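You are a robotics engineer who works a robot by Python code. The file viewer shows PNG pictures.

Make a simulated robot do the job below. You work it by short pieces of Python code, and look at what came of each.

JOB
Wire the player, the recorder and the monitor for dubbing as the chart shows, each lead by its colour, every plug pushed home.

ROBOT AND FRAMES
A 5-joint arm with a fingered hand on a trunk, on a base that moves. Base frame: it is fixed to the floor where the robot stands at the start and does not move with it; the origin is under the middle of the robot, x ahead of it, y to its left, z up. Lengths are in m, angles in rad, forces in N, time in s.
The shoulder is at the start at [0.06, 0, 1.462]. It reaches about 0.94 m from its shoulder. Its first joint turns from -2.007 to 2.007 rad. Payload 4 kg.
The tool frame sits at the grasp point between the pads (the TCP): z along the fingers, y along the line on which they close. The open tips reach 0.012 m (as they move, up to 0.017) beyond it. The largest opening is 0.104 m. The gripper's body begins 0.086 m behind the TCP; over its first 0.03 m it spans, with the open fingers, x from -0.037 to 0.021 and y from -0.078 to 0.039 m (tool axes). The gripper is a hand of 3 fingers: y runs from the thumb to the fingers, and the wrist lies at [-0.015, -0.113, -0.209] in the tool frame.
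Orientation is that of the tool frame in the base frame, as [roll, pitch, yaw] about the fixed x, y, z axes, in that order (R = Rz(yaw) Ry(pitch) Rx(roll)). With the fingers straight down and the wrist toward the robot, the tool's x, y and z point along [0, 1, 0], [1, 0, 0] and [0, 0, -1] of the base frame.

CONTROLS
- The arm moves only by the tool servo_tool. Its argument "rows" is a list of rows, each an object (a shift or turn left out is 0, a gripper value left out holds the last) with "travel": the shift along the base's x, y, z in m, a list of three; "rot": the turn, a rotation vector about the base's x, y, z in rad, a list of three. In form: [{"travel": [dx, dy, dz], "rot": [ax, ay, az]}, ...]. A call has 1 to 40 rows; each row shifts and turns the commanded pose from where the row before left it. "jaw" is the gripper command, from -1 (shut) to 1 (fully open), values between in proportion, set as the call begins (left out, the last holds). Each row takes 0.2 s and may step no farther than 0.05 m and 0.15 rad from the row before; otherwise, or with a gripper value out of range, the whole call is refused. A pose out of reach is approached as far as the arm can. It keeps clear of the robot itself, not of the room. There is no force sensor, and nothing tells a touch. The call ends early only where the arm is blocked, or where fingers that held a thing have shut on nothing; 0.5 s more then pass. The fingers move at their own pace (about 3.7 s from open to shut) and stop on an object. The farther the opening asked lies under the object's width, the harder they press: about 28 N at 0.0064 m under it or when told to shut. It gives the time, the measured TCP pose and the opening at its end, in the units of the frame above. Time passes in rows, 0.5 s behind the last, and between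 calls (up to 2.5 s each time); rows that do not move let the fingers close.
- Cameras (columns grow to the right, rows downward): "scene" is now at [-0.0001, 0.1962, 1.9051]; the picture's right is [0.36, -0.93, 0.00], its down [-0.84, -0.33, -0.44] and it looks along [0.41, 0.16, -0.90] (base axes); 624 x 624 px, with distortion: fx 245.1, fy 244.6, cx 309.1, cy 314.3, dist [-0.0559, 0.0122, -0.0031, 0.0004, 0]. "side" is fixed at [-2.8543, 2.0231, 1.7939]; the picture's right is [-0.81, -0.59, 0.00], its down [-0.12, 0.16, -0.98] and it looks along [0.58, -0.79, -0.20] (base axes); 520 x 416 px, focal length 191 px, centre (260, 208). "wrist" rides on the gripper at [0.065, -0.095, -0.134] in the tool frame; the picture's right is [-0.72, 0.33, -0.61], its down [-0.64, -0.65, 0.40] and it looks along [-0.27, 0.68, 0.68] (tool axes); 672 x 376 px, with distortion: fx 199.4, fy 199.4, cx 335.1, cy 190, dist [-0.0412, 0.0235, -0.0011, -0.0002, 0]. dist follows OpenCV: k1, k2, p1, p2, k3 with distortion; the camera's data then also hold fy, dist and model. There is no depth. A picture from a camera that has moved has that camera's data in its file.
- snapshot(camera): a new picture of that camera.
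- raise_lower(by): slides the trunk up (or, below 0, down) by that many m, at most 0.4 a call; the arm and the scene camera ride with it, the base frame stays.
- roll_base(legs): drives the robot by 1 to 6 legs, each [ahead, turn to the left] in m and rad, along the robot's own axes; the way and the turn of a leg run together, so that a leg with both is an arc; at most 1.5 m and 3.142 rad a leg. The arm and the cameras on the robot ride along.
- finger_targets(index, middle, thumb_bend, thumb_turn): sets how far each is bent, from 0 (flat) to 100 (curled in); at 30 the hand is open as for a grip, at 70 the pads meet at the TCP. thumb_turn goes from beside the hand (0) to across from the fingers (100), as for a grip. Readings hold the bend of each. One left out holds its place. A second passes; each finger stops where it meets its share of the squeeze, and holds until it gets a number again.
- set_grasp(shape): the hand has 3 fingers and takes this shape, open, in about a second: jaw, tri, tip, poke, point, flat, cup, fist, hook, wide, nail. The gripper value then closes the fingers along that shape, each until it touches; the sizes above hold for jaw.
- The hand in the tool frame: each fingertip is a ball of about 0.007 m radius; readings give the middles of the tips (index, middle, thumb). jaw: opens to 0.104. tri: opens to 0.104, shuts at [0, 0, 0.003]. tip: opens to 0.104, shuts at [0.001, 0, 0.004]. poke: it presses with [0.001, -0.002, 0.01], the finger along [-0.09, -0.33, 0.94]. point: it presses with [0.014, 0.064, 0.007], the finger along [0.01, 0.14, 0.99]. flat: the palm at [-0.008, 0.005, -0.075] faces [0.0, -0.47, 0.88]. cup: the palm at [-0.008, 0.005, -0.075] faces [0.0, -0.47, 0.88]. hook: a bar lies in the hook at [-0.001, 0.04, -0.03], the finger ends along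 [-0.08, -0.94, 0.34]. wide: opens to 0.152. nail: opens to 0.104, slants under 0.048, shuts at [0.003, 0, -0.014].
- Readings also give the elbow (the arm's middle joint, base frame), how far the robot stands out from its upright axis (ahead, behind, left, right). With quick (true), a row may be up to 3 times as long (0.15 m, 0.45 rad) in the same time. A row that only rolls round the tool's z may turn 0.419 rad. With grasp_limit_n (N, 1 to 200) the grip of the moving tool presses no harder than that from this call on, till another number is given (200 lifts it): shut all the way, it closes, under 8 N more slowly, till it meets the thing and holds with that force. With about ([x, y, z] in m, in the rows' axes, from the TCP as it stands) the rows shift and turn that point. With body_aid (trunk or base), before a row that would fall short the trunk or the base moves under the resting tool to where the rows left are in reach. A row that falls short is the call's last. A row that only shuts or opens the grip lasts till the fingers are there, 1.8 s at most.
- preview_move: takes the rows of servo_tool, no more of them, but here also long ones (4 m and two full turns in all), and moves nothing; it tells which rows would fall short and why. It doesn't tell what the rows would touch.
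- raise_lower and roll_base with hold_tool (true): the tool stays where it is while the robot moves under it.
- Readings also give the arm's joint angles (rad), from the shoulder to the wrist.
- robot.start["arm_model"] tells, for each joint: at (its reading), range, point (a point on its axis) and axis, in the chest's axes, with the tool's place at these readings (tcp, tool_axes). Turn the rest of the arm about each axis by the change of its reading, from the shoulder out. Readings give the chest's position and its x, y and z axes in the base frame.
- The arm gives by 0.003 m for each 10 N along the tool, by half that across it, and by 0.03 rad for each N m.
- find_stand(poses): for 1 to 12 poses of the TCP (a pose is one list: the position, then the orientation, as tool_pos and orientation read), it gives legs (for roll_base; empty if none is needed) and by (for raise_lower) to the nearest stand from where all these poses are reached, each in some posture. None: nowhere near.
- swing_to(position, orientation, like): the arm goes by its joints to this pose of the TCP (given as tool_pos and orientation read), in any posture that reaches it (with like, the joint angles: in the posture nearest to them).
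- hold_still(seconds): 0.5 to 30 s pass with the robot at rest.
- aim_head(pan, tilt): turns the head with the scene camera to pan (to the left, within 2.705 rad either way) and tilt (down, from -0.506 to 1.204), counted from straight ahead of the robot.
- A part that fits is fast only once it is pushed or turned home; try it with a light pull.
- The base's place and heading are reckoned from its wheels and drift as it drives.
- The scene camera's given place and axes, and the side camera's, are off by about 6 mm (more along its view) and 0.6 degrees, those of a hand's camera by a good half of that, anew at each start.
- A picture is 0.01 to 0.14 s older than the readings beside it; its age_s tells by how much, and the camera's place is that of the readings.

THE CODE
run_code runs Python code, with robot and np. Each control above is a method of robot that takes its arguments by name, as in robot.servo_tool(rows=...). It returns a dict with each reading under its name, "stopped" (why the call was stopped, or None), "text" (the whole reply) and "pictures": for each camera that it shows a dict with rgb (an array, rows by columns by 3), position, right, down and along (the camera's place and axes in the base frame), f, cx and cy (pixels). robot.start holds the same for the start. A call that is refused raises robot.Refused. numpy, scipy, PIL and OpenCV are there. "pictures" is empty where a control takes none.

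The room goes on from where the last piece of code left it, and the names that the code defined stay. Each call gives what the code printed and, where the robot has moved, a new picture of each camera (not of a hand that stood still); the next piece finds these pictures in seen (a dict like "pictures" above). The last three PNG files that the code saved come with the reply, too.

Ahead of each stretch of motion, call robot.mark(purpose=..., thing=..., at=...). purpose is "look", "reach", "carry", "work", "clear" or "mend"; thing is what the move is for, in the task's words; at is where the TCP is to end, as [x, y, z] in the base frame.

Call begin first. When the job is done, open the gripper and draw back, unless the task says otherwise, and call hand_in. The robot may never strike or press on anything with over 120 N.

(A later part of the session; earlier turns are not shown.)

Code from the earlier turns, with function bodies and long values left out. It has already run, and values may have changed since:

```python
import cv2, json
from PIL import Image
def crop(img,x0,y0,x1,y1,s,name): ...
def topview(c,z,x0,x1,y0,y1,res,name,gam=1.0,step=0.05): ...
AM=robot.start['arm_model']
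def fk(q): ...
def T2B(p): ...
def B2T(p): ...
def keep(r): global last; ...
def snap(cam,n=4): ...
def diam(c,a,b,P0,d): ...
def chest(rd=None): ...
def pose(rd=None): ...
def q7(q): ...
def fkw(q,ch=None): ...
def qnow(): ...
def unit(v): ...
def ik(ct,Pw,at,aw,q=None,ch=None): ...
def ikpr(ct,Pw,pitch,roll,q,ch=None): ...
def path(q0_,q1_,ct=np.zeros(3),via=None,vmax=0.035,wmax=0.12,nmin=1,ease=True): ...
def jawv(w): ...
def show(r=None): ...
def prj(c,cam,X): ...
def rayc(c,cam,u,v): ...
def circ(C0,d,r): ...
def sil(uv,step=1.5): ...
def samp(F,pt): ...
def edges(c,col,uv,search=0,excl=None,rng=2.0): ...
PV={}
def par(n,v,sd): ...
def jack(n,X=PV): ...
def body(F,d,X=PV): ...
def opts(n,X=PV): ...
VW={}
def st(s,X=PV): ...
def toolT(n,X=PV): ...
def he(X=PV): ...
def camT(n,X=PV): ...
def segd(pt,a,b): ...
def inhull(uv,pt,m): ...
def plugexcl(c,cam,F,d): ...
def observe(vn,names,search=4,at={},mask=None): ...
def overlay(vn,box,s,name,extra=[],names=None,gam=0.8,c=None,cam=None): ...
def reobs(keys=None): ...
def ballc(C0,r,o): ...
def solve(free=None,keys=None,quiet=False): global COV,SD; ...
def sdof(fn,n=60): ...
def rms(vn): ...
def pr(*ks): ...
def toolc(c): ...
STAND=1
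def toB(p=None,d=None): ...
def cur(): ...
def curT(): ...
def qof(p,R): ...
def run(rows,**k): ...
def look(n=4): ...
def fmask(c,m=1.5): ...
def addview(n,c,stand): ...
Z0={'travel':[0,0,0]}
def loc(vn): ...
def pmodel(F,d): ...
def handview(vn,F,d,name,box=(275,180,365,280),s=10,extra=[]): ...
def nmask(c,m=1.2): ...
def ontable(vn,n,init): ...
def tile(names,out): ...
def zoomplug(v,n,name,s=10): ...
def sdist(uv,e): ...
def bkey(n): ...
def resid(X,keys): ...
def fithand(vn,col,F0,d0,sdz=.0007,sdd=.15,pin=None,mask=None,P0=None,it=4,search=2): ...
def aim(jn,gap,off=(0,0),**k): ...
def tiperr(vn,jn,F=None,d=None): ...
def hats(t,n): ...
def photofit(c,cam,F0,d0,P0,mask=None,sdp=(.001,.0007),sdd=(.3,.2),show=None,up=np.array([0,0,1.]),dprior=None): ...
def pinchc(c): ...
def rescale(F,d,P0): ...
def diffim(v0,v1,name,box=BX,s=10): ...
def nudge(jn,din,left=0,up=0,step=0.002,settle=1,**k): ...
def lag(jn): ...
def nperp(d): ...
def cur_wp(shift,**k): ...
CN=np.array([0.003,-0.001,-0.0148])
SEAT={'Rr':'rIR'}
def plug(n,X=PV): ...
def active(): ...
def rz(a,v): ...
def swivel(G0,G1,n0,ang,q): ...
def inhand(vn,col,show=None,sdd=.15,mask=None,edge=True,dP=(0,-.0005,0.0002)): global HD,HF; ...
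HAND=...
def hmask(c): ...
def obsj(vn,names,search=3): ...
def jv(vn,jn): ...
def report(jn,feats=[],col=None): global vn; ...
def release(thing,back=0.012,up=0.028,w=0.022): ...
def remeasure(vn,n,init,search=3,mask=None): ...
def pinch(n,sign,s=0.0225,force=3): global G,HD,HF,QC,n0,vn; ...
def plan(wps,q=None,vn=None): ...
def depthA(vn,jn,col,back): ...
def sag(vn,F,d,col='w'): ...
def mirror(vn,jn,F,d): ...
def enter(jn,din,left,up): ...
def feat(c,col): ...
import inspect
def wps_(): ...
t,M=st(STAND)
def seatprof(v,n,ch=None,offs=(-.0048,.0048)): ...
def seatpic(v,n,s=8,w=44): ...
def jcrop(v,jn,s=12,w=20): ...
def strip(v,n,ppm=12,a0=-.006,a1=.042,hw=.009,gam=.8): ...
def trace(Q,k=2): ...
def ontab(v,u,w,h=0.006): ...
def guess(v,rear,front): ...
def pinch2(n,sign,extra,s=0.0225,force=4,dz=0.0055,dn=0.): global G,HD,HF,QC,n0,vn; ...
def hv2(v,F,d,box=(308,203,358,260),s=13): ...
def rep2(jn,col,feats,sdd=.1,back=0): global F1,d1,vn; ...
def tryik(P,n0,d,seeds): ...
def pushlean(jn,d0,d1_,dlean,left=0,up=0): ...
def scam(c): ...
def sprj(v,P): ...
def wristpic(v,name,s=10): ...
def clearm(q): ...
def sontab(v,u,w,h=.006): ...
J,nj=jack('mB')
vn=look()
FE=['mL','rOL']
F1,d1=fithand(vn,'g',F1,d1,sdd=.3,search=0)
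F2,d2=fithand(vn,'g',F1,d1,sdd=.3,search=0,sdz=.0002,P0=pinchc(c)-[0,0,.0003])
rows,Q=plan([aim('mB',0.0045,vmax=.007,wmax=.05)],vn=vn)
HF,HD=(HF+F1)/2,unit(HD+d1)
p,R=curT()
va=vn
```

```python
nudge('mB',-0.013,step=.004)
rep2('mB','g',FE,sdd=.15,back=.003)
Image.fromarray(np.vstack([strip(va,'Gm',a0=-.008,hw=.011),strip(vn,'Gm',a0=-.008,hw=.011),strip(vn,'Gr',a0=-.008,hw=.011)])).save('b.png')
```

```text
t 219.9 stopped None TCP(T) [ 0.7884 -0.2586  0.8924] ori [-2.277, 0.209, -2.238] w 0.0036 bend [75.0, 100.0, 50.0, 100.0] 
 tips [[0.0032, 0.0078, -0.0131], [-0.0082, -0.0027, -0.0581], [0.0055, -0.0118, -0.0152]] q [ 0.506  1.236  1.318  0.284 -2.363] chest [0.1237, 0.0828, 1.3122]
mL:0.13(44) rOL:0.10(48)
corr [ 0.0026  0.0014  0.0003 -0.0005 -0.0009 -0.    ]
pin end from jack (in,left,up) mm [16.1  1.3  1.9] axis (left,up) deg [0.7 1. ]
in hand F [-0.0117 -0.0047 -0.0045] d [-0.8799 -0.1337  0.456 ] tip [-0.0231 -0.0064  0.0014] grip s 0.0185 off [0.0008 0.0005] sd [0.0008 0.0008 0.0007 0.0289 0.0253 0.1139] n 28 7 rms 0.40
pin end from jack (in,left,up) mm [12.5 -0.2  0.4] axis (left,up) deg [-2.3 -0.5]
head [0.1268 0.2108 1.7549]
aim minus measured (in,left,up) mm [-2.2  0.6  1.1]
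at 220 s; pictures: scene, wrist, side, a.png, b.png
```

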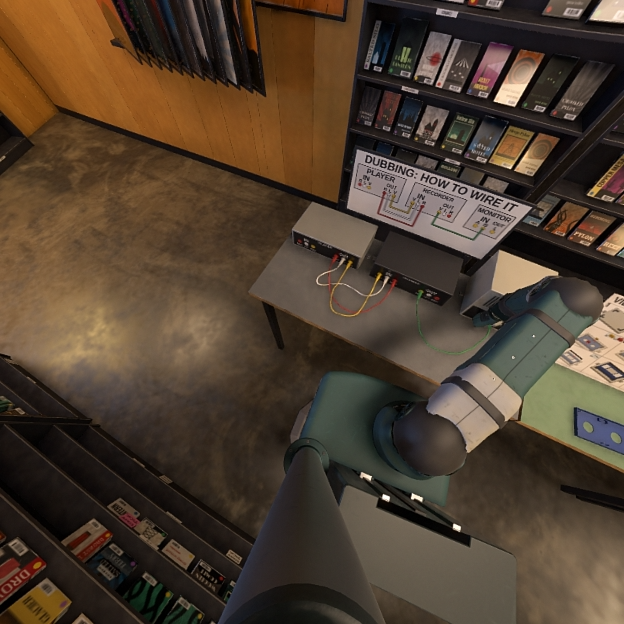

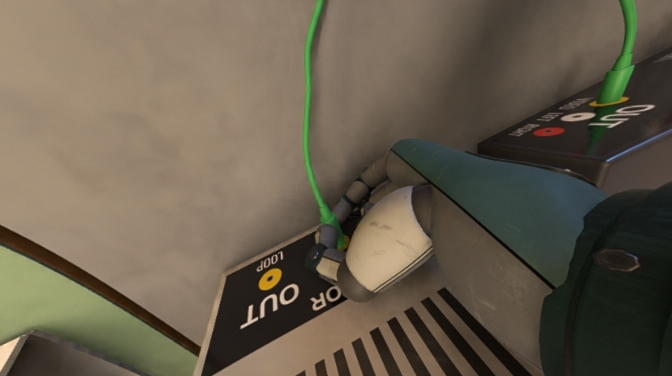

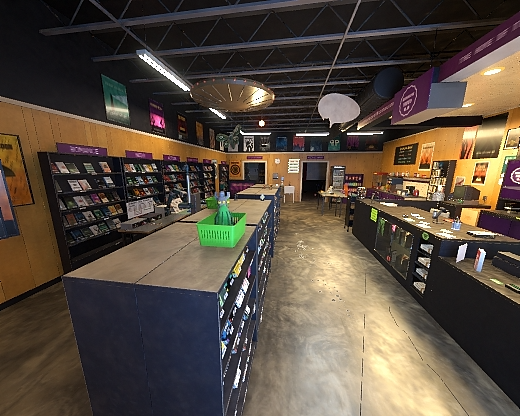

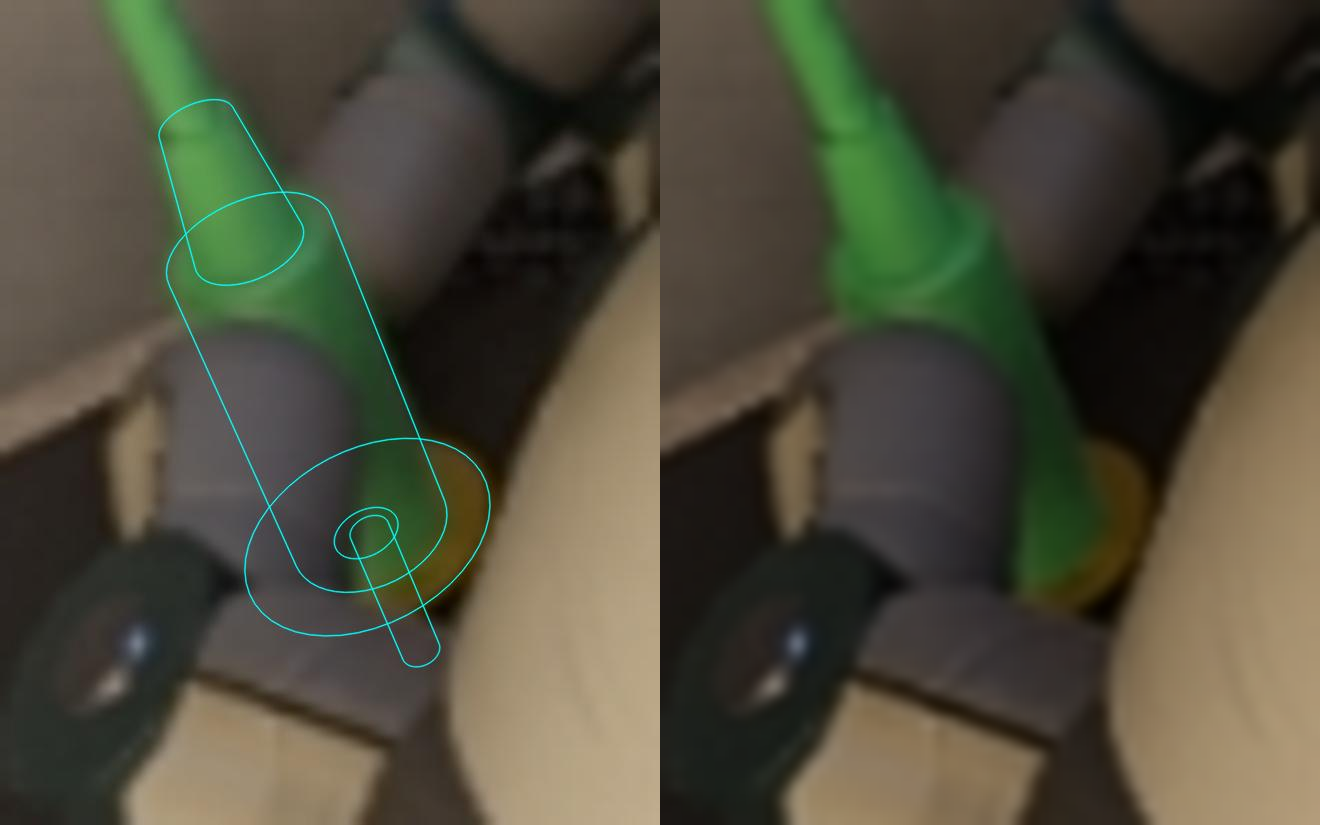

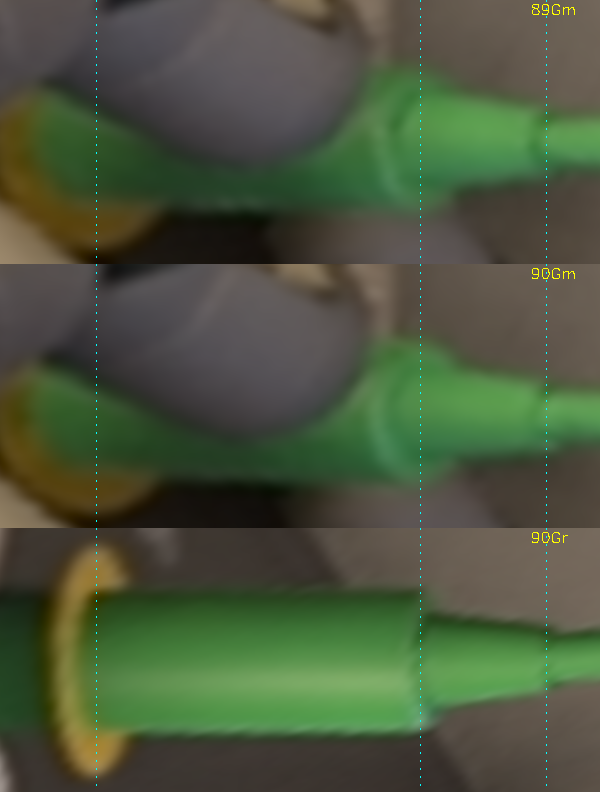

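```python
q0=qof(*cur());c=VW[vn];res=[]
for P in ([.6,-.16,1.02],[.62,-.15,1.0],[.6,-.2,1.02],[.62,-.12,1.0]):
  for roll in np.arange(-2.4,-.7,.2):
    for pit in (2.4,2.6,2.8):
        q,e=ikpr(CN,toB(np.array(P)),pit,roll,q0)
        if e>1e-4 or q[2]>2.5: continue
        p,R,_=fkw(q);p=t+M@p;R=M@R;cam=(p+R@he()[0],R@he()[1]);vis=[]
        for n in SEAT:
            Jn=jack(SEAT[n])[0]
            if (Jn-cam[0])@cam[1][:,2]<.3*np.linalg.norm(Jn-cam[0]): continue
            uv=prj(c,cam,Jn)[0]
            if 12<uv[0]<660 and 12<uv[1]<364 and cv2.pointPolygonTest(HAND.astype('float32'),(float(uv[0]),float(uv[1])),True)<-10: vis.append(n)
        if 'Gm' in vis: res.append((len(vis),P,round(roll,1),pit,vis))
for r in sorted(res,key=lambda r:-r[0])[:14]: print(r)
```

```text
Traceback (most recent call last):
  File "code9", line 26, in ikpr
    s=least_squares(f,q[:3],xtol=1e-12,ftol=1e-12,gtol=1e-12);return mk(s.x),np.linalg.norm(s.fun)
  File "code9", line 25, in f
    p,R,_=fkw(mk(x),ch);return p+R@ct-Pw
          ~~~^^^^^^^^^^
  File "code9", line 12, in fkw
    c,C=ch or chest();p,R,pts=fk(q7(q));return c+C@p,C@R,pts@C.T+c
                              ~~^^^^^^^
  File "code5", line 14, in fk
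    Ri=Rot.from_rotvec(JA[i]/np.linalg.norm(JA[i])*(q[i]-q0[i])).as_matrix()
                                                         ~~^^^
IndexError: index 5 is out of bounds for axis 0 with size 5
at 220 s; pictures: none, as the robot has not moved
```

```python
qc_=q0.copy()
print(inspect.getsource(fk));print(str(robot.start['arm_model'])[:900])
import linecache;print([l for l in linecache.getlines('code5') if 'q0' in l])
```

```text
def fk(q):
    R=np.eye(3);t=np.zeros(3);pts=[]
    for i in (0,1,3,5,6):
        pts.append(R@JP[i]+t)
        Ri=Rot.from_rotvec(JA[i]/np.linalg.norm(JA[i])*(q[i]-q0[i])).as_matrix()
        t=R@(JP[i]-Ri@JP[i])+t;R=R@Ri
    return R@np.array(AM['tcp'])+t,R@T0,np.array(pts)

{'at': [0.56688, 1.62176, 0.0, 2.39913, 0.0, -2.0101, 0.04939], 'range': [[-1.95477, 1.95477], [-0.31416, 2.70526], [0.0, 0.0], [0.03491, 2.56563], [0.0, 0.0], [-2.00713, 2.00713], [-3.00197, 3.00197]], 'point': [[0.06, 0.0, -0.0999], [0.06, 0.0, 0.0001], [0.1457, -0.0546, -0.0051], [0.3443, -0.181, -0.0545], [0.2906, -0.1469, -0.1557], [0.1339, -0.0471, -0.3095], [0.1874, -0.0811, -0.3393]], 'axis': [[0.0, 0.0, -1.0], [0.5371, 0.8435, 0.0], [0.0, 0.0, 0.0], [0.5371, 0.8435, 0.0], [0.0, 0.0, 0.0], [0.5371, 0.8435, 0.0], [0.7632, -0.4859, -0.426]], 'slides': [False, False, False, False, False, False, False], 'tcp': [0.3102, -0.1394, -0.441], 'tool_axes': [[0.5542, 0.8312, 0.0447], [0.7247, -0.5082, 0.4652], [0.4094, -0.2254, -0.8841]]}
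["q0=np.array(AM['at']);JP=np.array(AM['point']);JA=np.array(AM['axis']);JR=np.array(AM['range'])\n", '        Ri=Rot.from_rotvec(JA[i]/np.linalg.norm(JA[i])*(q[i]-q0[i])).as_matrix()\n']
at 220 s; pictures: none, as the robot has not moved
```

```python
q0=np.array(AM['at']);print(fkw(qc_)[0]-cur()[0])
t,M=st(STAND);c=VW[vn];res=[]
for P_ in ([.6,-.16,1.02],[.62,-.15,1.0],[.6,-.2,1.02],[.62,-.12,1.0]):
  for roll in np.arange(-2.4,-.7,.2):
    for pit in (2.4,2.6,2.8):
        q,e=ikpr(CN,toB(np.array(P_)),pit,roll,qc_)
        if e>1e-4 or q[2]>2.5: continue
        p,R,_=fkw(q);p=t+M@p;R=M@R;cam=(p+R@he()[0],R@he()[1]);vis=[]
        for n in SEAT:
            Jn=jack(SEAT[n])[0]
            if (Jn-cam[0])@cam[1][:,2]<.3*np.linalg.norm(Jn-cam[0]): continue
            uv=prj(c,cam,Jn)[0]
            if 12<uv[0]<660 and 12<uv[1]<364 and cv2.pointPolygonTest(HAND.astype('float32'),(float(uv[0]),float(uv[1])),True)<-10: vis.append(n)
        if 'Gm' in vis: res.append((len(vis),P_,round(roll,1),pit,vis,uv.round()))
for r in sorted(res,key=lambda r:-r[0])[:14]: print(r)
```

```text
[ 0. -0. -0.]
(7, [0.6, -0.16, 1.02], np.float64(-2.2), 2.4, ['Rr', 'Wr', 'Rp', 'Wp', 'Yp', 'Yr', 'Gm'], array([300., 237.]))
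(7, [0.6, -0.16, 1.02], np.float64(-2.0), 2.8, ['Rr', 'Wr', 'Rp', 'Wp', 'Yp', 'Yr', 'Gm'], array([333., 284.]))
(7, [0.62, -0.15, 1.0], np.float64(-2.0), 2.6, ['Rr', 'Wr', 'Rp', 'Wp', 'Yp', 'Yr', 'Gm'], array([311., 270.]))
(7, [0.62, -0.15, 1.0], np.float64(-2.0), 2.8, ['Rr', 'Wr', 'Rp', 'Wp', 'Yp', 'Yr', 'Gm'], array([323., 295.]))
(7, [0.6, -0.2, 1.02], np.float64(-2.2), 2.8, ['Rr', 'Wr', 'Rp', 'Wp', 'Yp', 'Yr', 'Gm'], array([343., 274.]))
(7, [0.62, -0.12, 1.0], np.float64(-2.0), 2.4, ['Rr', 'Wr', 'Rp', 'Wp', 'Yp', 'Yr', 'Gm'], array([279., 259.]))
(6, [0.6, -0.16, 1.02], np.float64(-2.2), 2.6, ['Wr', 'Rp', 'Wp', 'Yp', 'Yr', 'Gm'], array([308., 263.]))
(6, [0.6, -0.16, 1.02], np.float64(-2.0), 2.6, ['Rr', 'Wr', 'Wp', 'Yp', 'Yr', 'Gm'], array([321., 259.]))
(6, [0.62, -0.15, 1.0], np.float64(-2.2), 2.4, ['Wr', 'Rp', 'Wp', 'Yp', 'Yr', 'Gm'], array([289., 246.]))
(6, [0.6, -0.2, 1.02], np.float64(-2.2), 2.6, ['Rr', 'Wr', 'Wp', 'Yp', 'Yr', 'Gm'], array([334., 249.]))
(6, [0.62, -0.12, 1.0], np.float64(-2.0), 2.6, ['Wr', 'Rp', 'Wp', 'Yp', 'Yr', 'Gm'], array([290., 284.]))
(6, [0.62, -0.12, 1.0], np.float64(-1.8), 2.8, ['Rr', 'Wr', 'Wp', 'Yp', 'Yr', 'Gm'], array([323., 305.]))
(5, [0.6, -0.16, 1.02], np.float64(-2.0), 2.4, ['Rr', 'Wr', 'Yp', 'Yr', 'Gm'], array([309., 235.]))
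(5, [0.6, -0.16, 1.02], np.float64(-1.8), 2.4, ['Rr', 'Wr', 'Yr', 'Gr', 'Gm'], array([317., 232.]))
at 220 s; pictures: none, as the robot has not moved
```

```python
release('green plug in the monitor IN B jack',back=0.008,up=0.034)
p,R=curT();PE=np.array([.6,-.16,1.03])
rows,Q=plan([dict(ct=CN,P=PE,pr=(2.42,-2.2),via=[p+R@CN+[-.015,.02,.075]],vmax=.03)]);trace(Q,2)
robot.mark(purpose='clear',thing='hand away from the wired set',at=toB(PE).tolist())
run(rows,jaw=1)
vn=look(6)
Image.fromarray(VW[vn]['rgb']).resize((1344,752),Image.BICUBIC).save('a.png')
crop(VW[vn]['S']['rgb'],270,140,560,380,4.5,'b.png')
```

```text
t 222.0 stopped None TCP(T) [ 0.7625 -0.2337  0.9147] ori [-2.286, 0.211, -2.241] w 0.0229 bend [72.0, 93.0, 50.0, 100.0] 
 tips [[0.0022, 0.019, -0.0141], [-0.009, -0.0044, -0.0473], [0.0026, -0.0186, -0.0142]] q [ 0.485  1.119  1.506  0.218 -2.342] chest [0.1229, 0.0832, 1.3118]
[ 0.49  1.12  1.51  0.21 -2.34] [ 0.752 -0.227  0.925] low [ 0.736 -0.189  0.899] front [ 0.765 -0.215  1.038] cam [ 0.657 -0.238  1.057]
[ 0.48  1.04  1.63  0.11 -2.32] [ 0.745 -0.22   0.946] low [ 0.731 -0.182  0.919] front [ 0.751 -0.206  1.06 ] cam [ 0.641 -0.228  1.073]
[ 0.47  0.92  1.83 -0.07 -2.29] [ 0.724 -0.208  0.975] low [ 0.713 -0.171  0.946] front [ 0.725 -0.156  0.958] cam [ 0.608 -0.211  1.091]
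[ 0.47  0.81  2.06 -0.29 -2.25] [ 0.686 -0.192  1.001] low [ 0.679 -0.154  0.97 ] front [ 0.691 -0.14   0.983] cam [ 0.559 -0.188  1.105]
[ 0.47  0.72  2.29 -0.53 -2.22] [ 0.639 -0.174  1.02 ] low [ 0.636 -0.137  0.988] front [ 0.647 -0.123  1.002] cam [ 0.503 -0.166  1.111]
[ 0.47  0.69  2.45 -0.71 -2.2 ] [ 0.6  -0.16  1.03] low [ 0.6   -0.123  0.998] front [ 0.61  -0.109  1.012] cam [ 0.459 -0.148  1.112]
[ 0.47  0.69  2.45 -0.71 -2.2 ] [ 0.6  -0.16  1.03] low [ 0.6   -0.123  0.998] front [ 0.61  -0.109  1.012] cam [ 0.459 -0.148  1.112]
t 224.5 stopped None TCP(T) [ 0.6109 -0.1709  1.0244] ori [-2.021, 0.56, -2.256] w 0.0987 bend [31.0, 93.0, 33.0, 97.0] 
 tips [[-0.0008, 0.0576, 0.0016], [-0.009, -0.0031, -0.047], [-0.0005, -0.06, 0.002]] q [ 0.473  0.688  2.442 -0.707 -2.201] chest [0.1229, 0.0833, 1.3118]
at 224 s; pictures: scene, wrist, side, a.png, b.png
```

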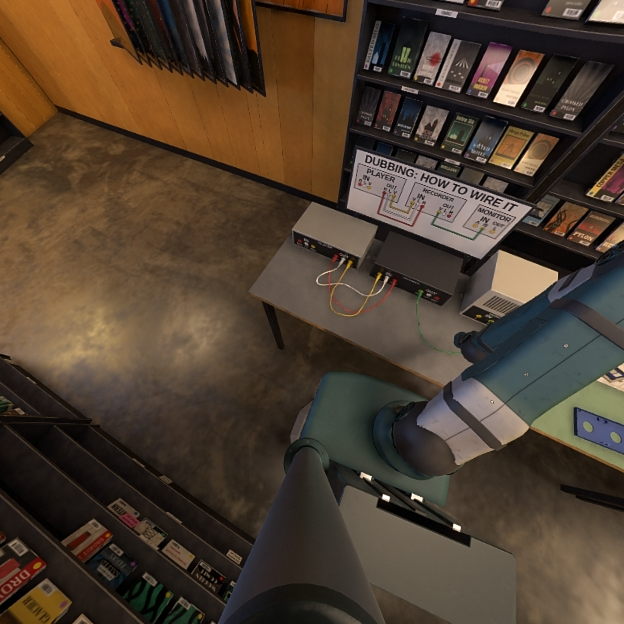

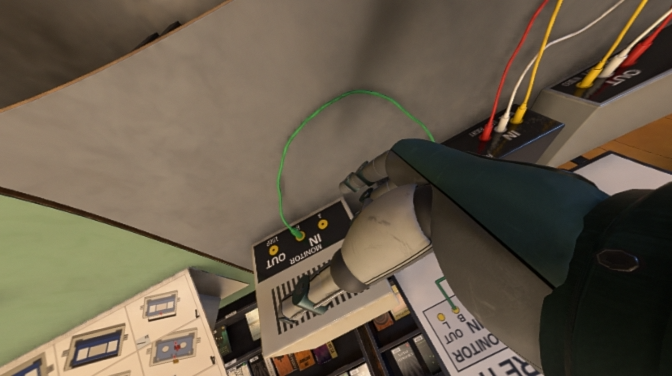

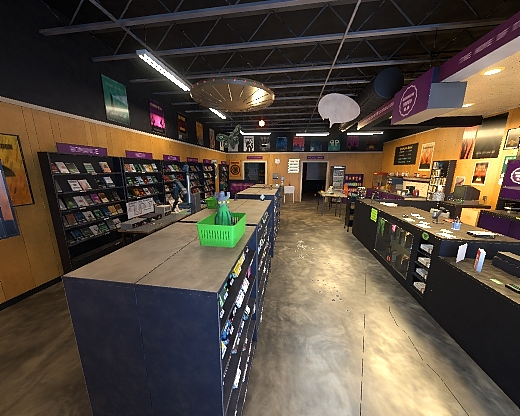

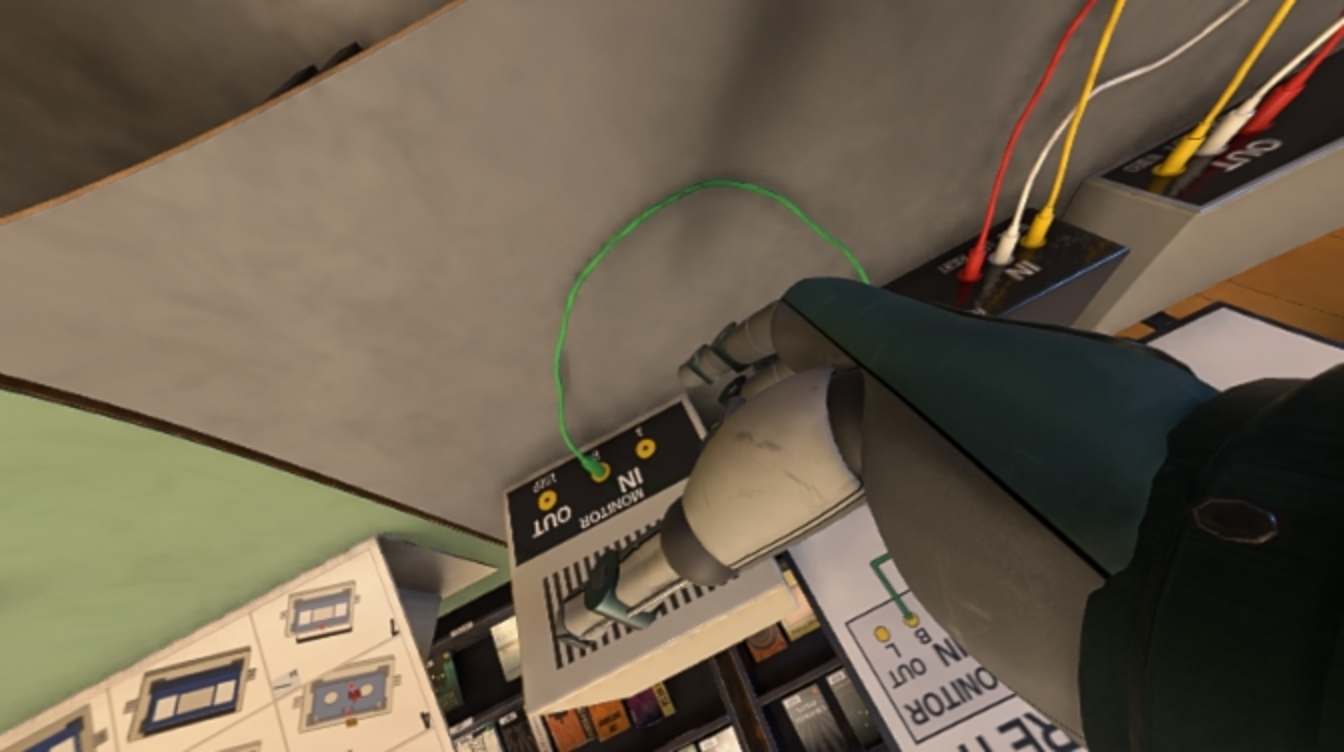

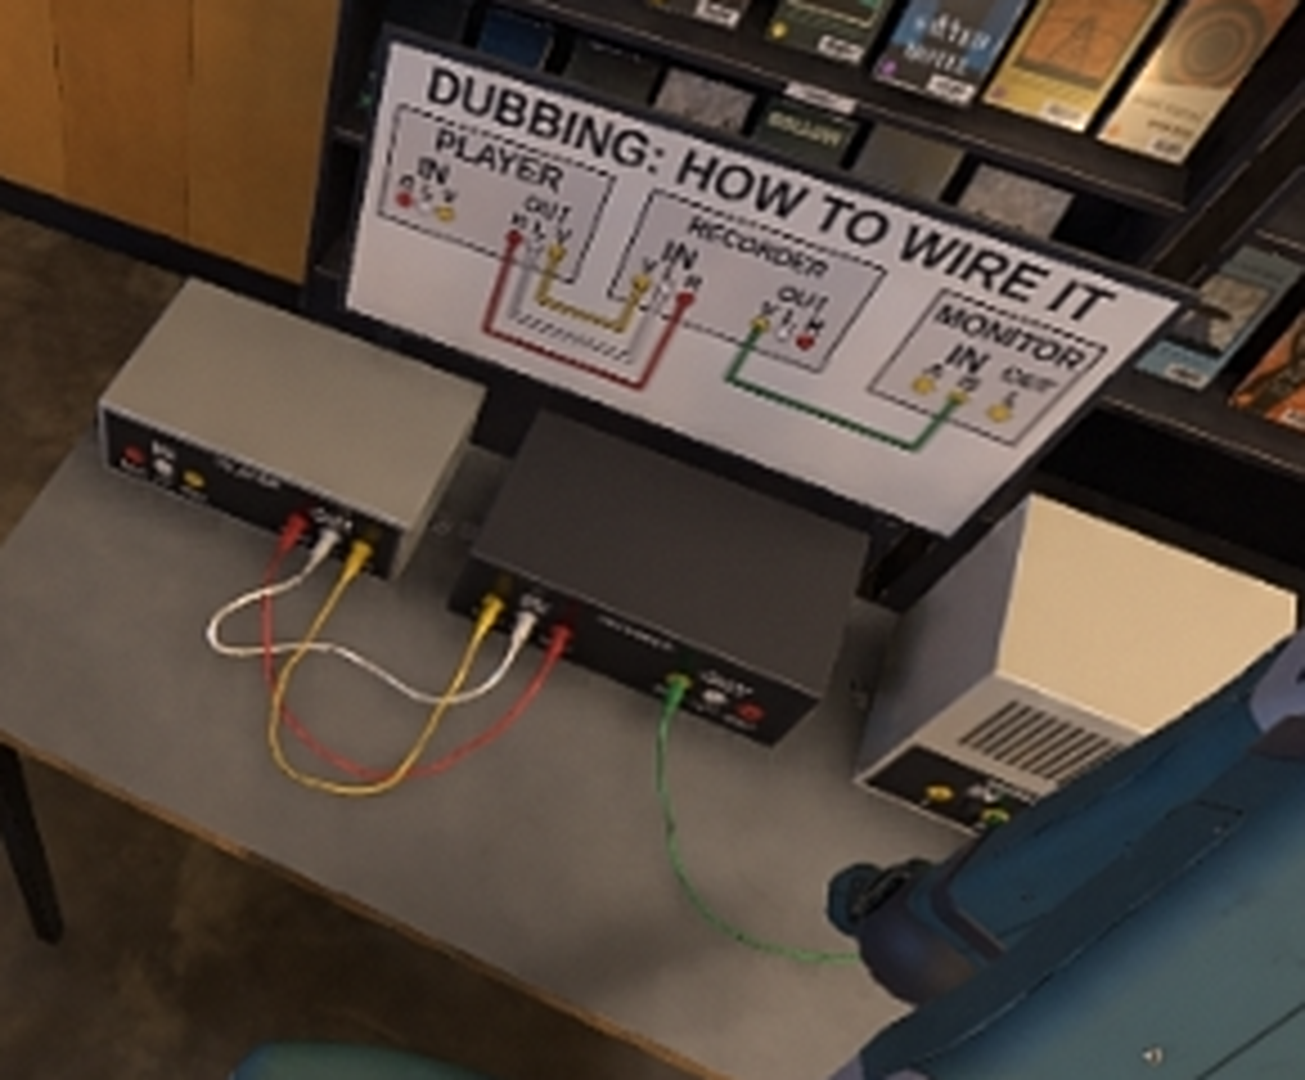

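```python
observe(vn,['mA','mL'],3);loc(vn)
S_=lambda v,n:strip(v,n,ppm=9,a0=-.008,hw=.011)
Image.fromarray(np.vstack([np.hstack([S_(v,n) for v in ('73','77','78')]) for n in ['Yp','Wp','Rp']]+[np.hstack([S_('82','Yr'),S_('82','Wr'),S_('90','Gr')])])).save('a.png')
Image.fromarray(np.vstack([np.hstack([S_(vn,n) for n in r]) for r in (['Yp','Wp','Rp'],['Yr','Wr','Rr'])]+[np.hstack([S_(vn,'Gm'),S_('87','Gr'),S_('73','Rr')])])).save('b.png')
```

```text
mA:0.09(19) mL:0.12(18)
corr [ 0.0005  0.0014 -0.0003  0.0012 -0.0001  0.0027]
at 224 s; pictures: a.png, b.png
```

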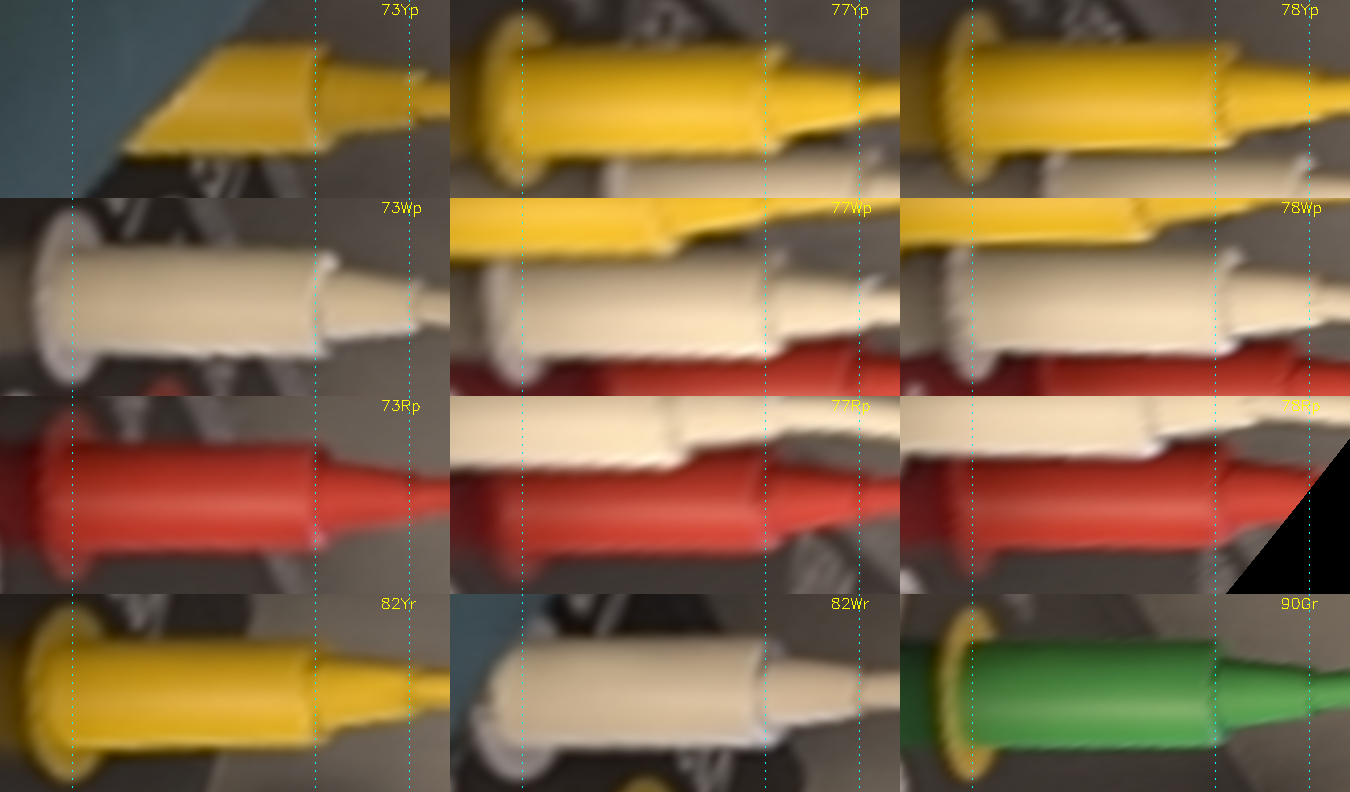

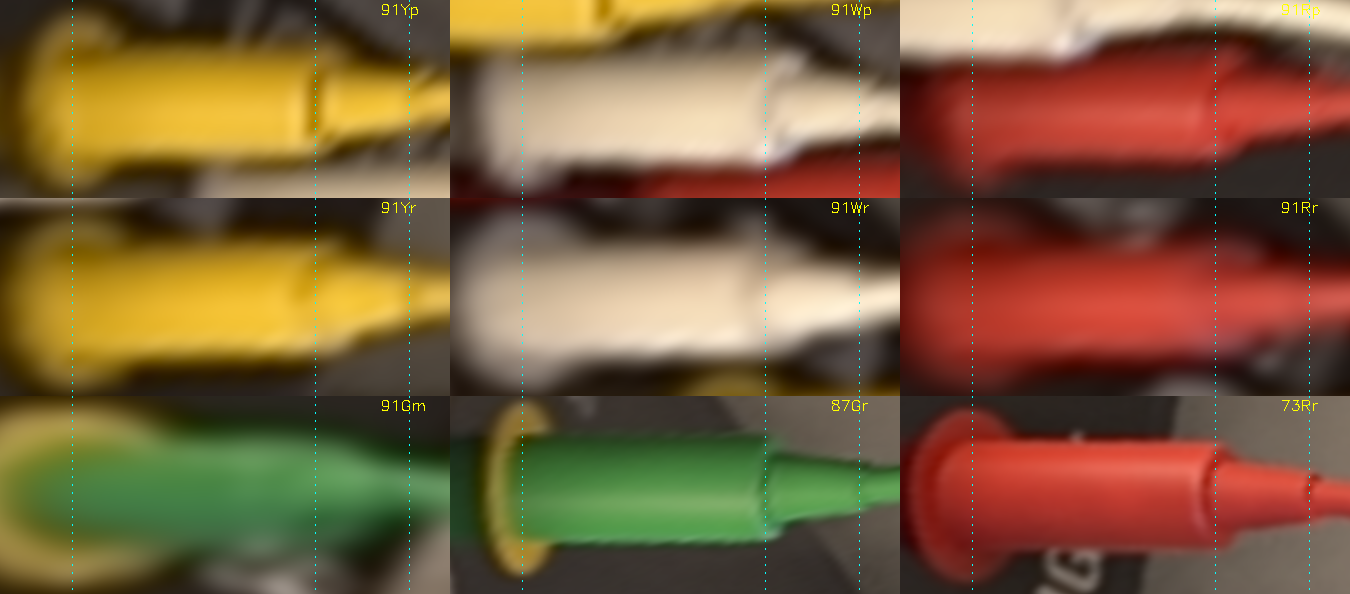

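Request:
hand_in()

```text
Handed in.
```

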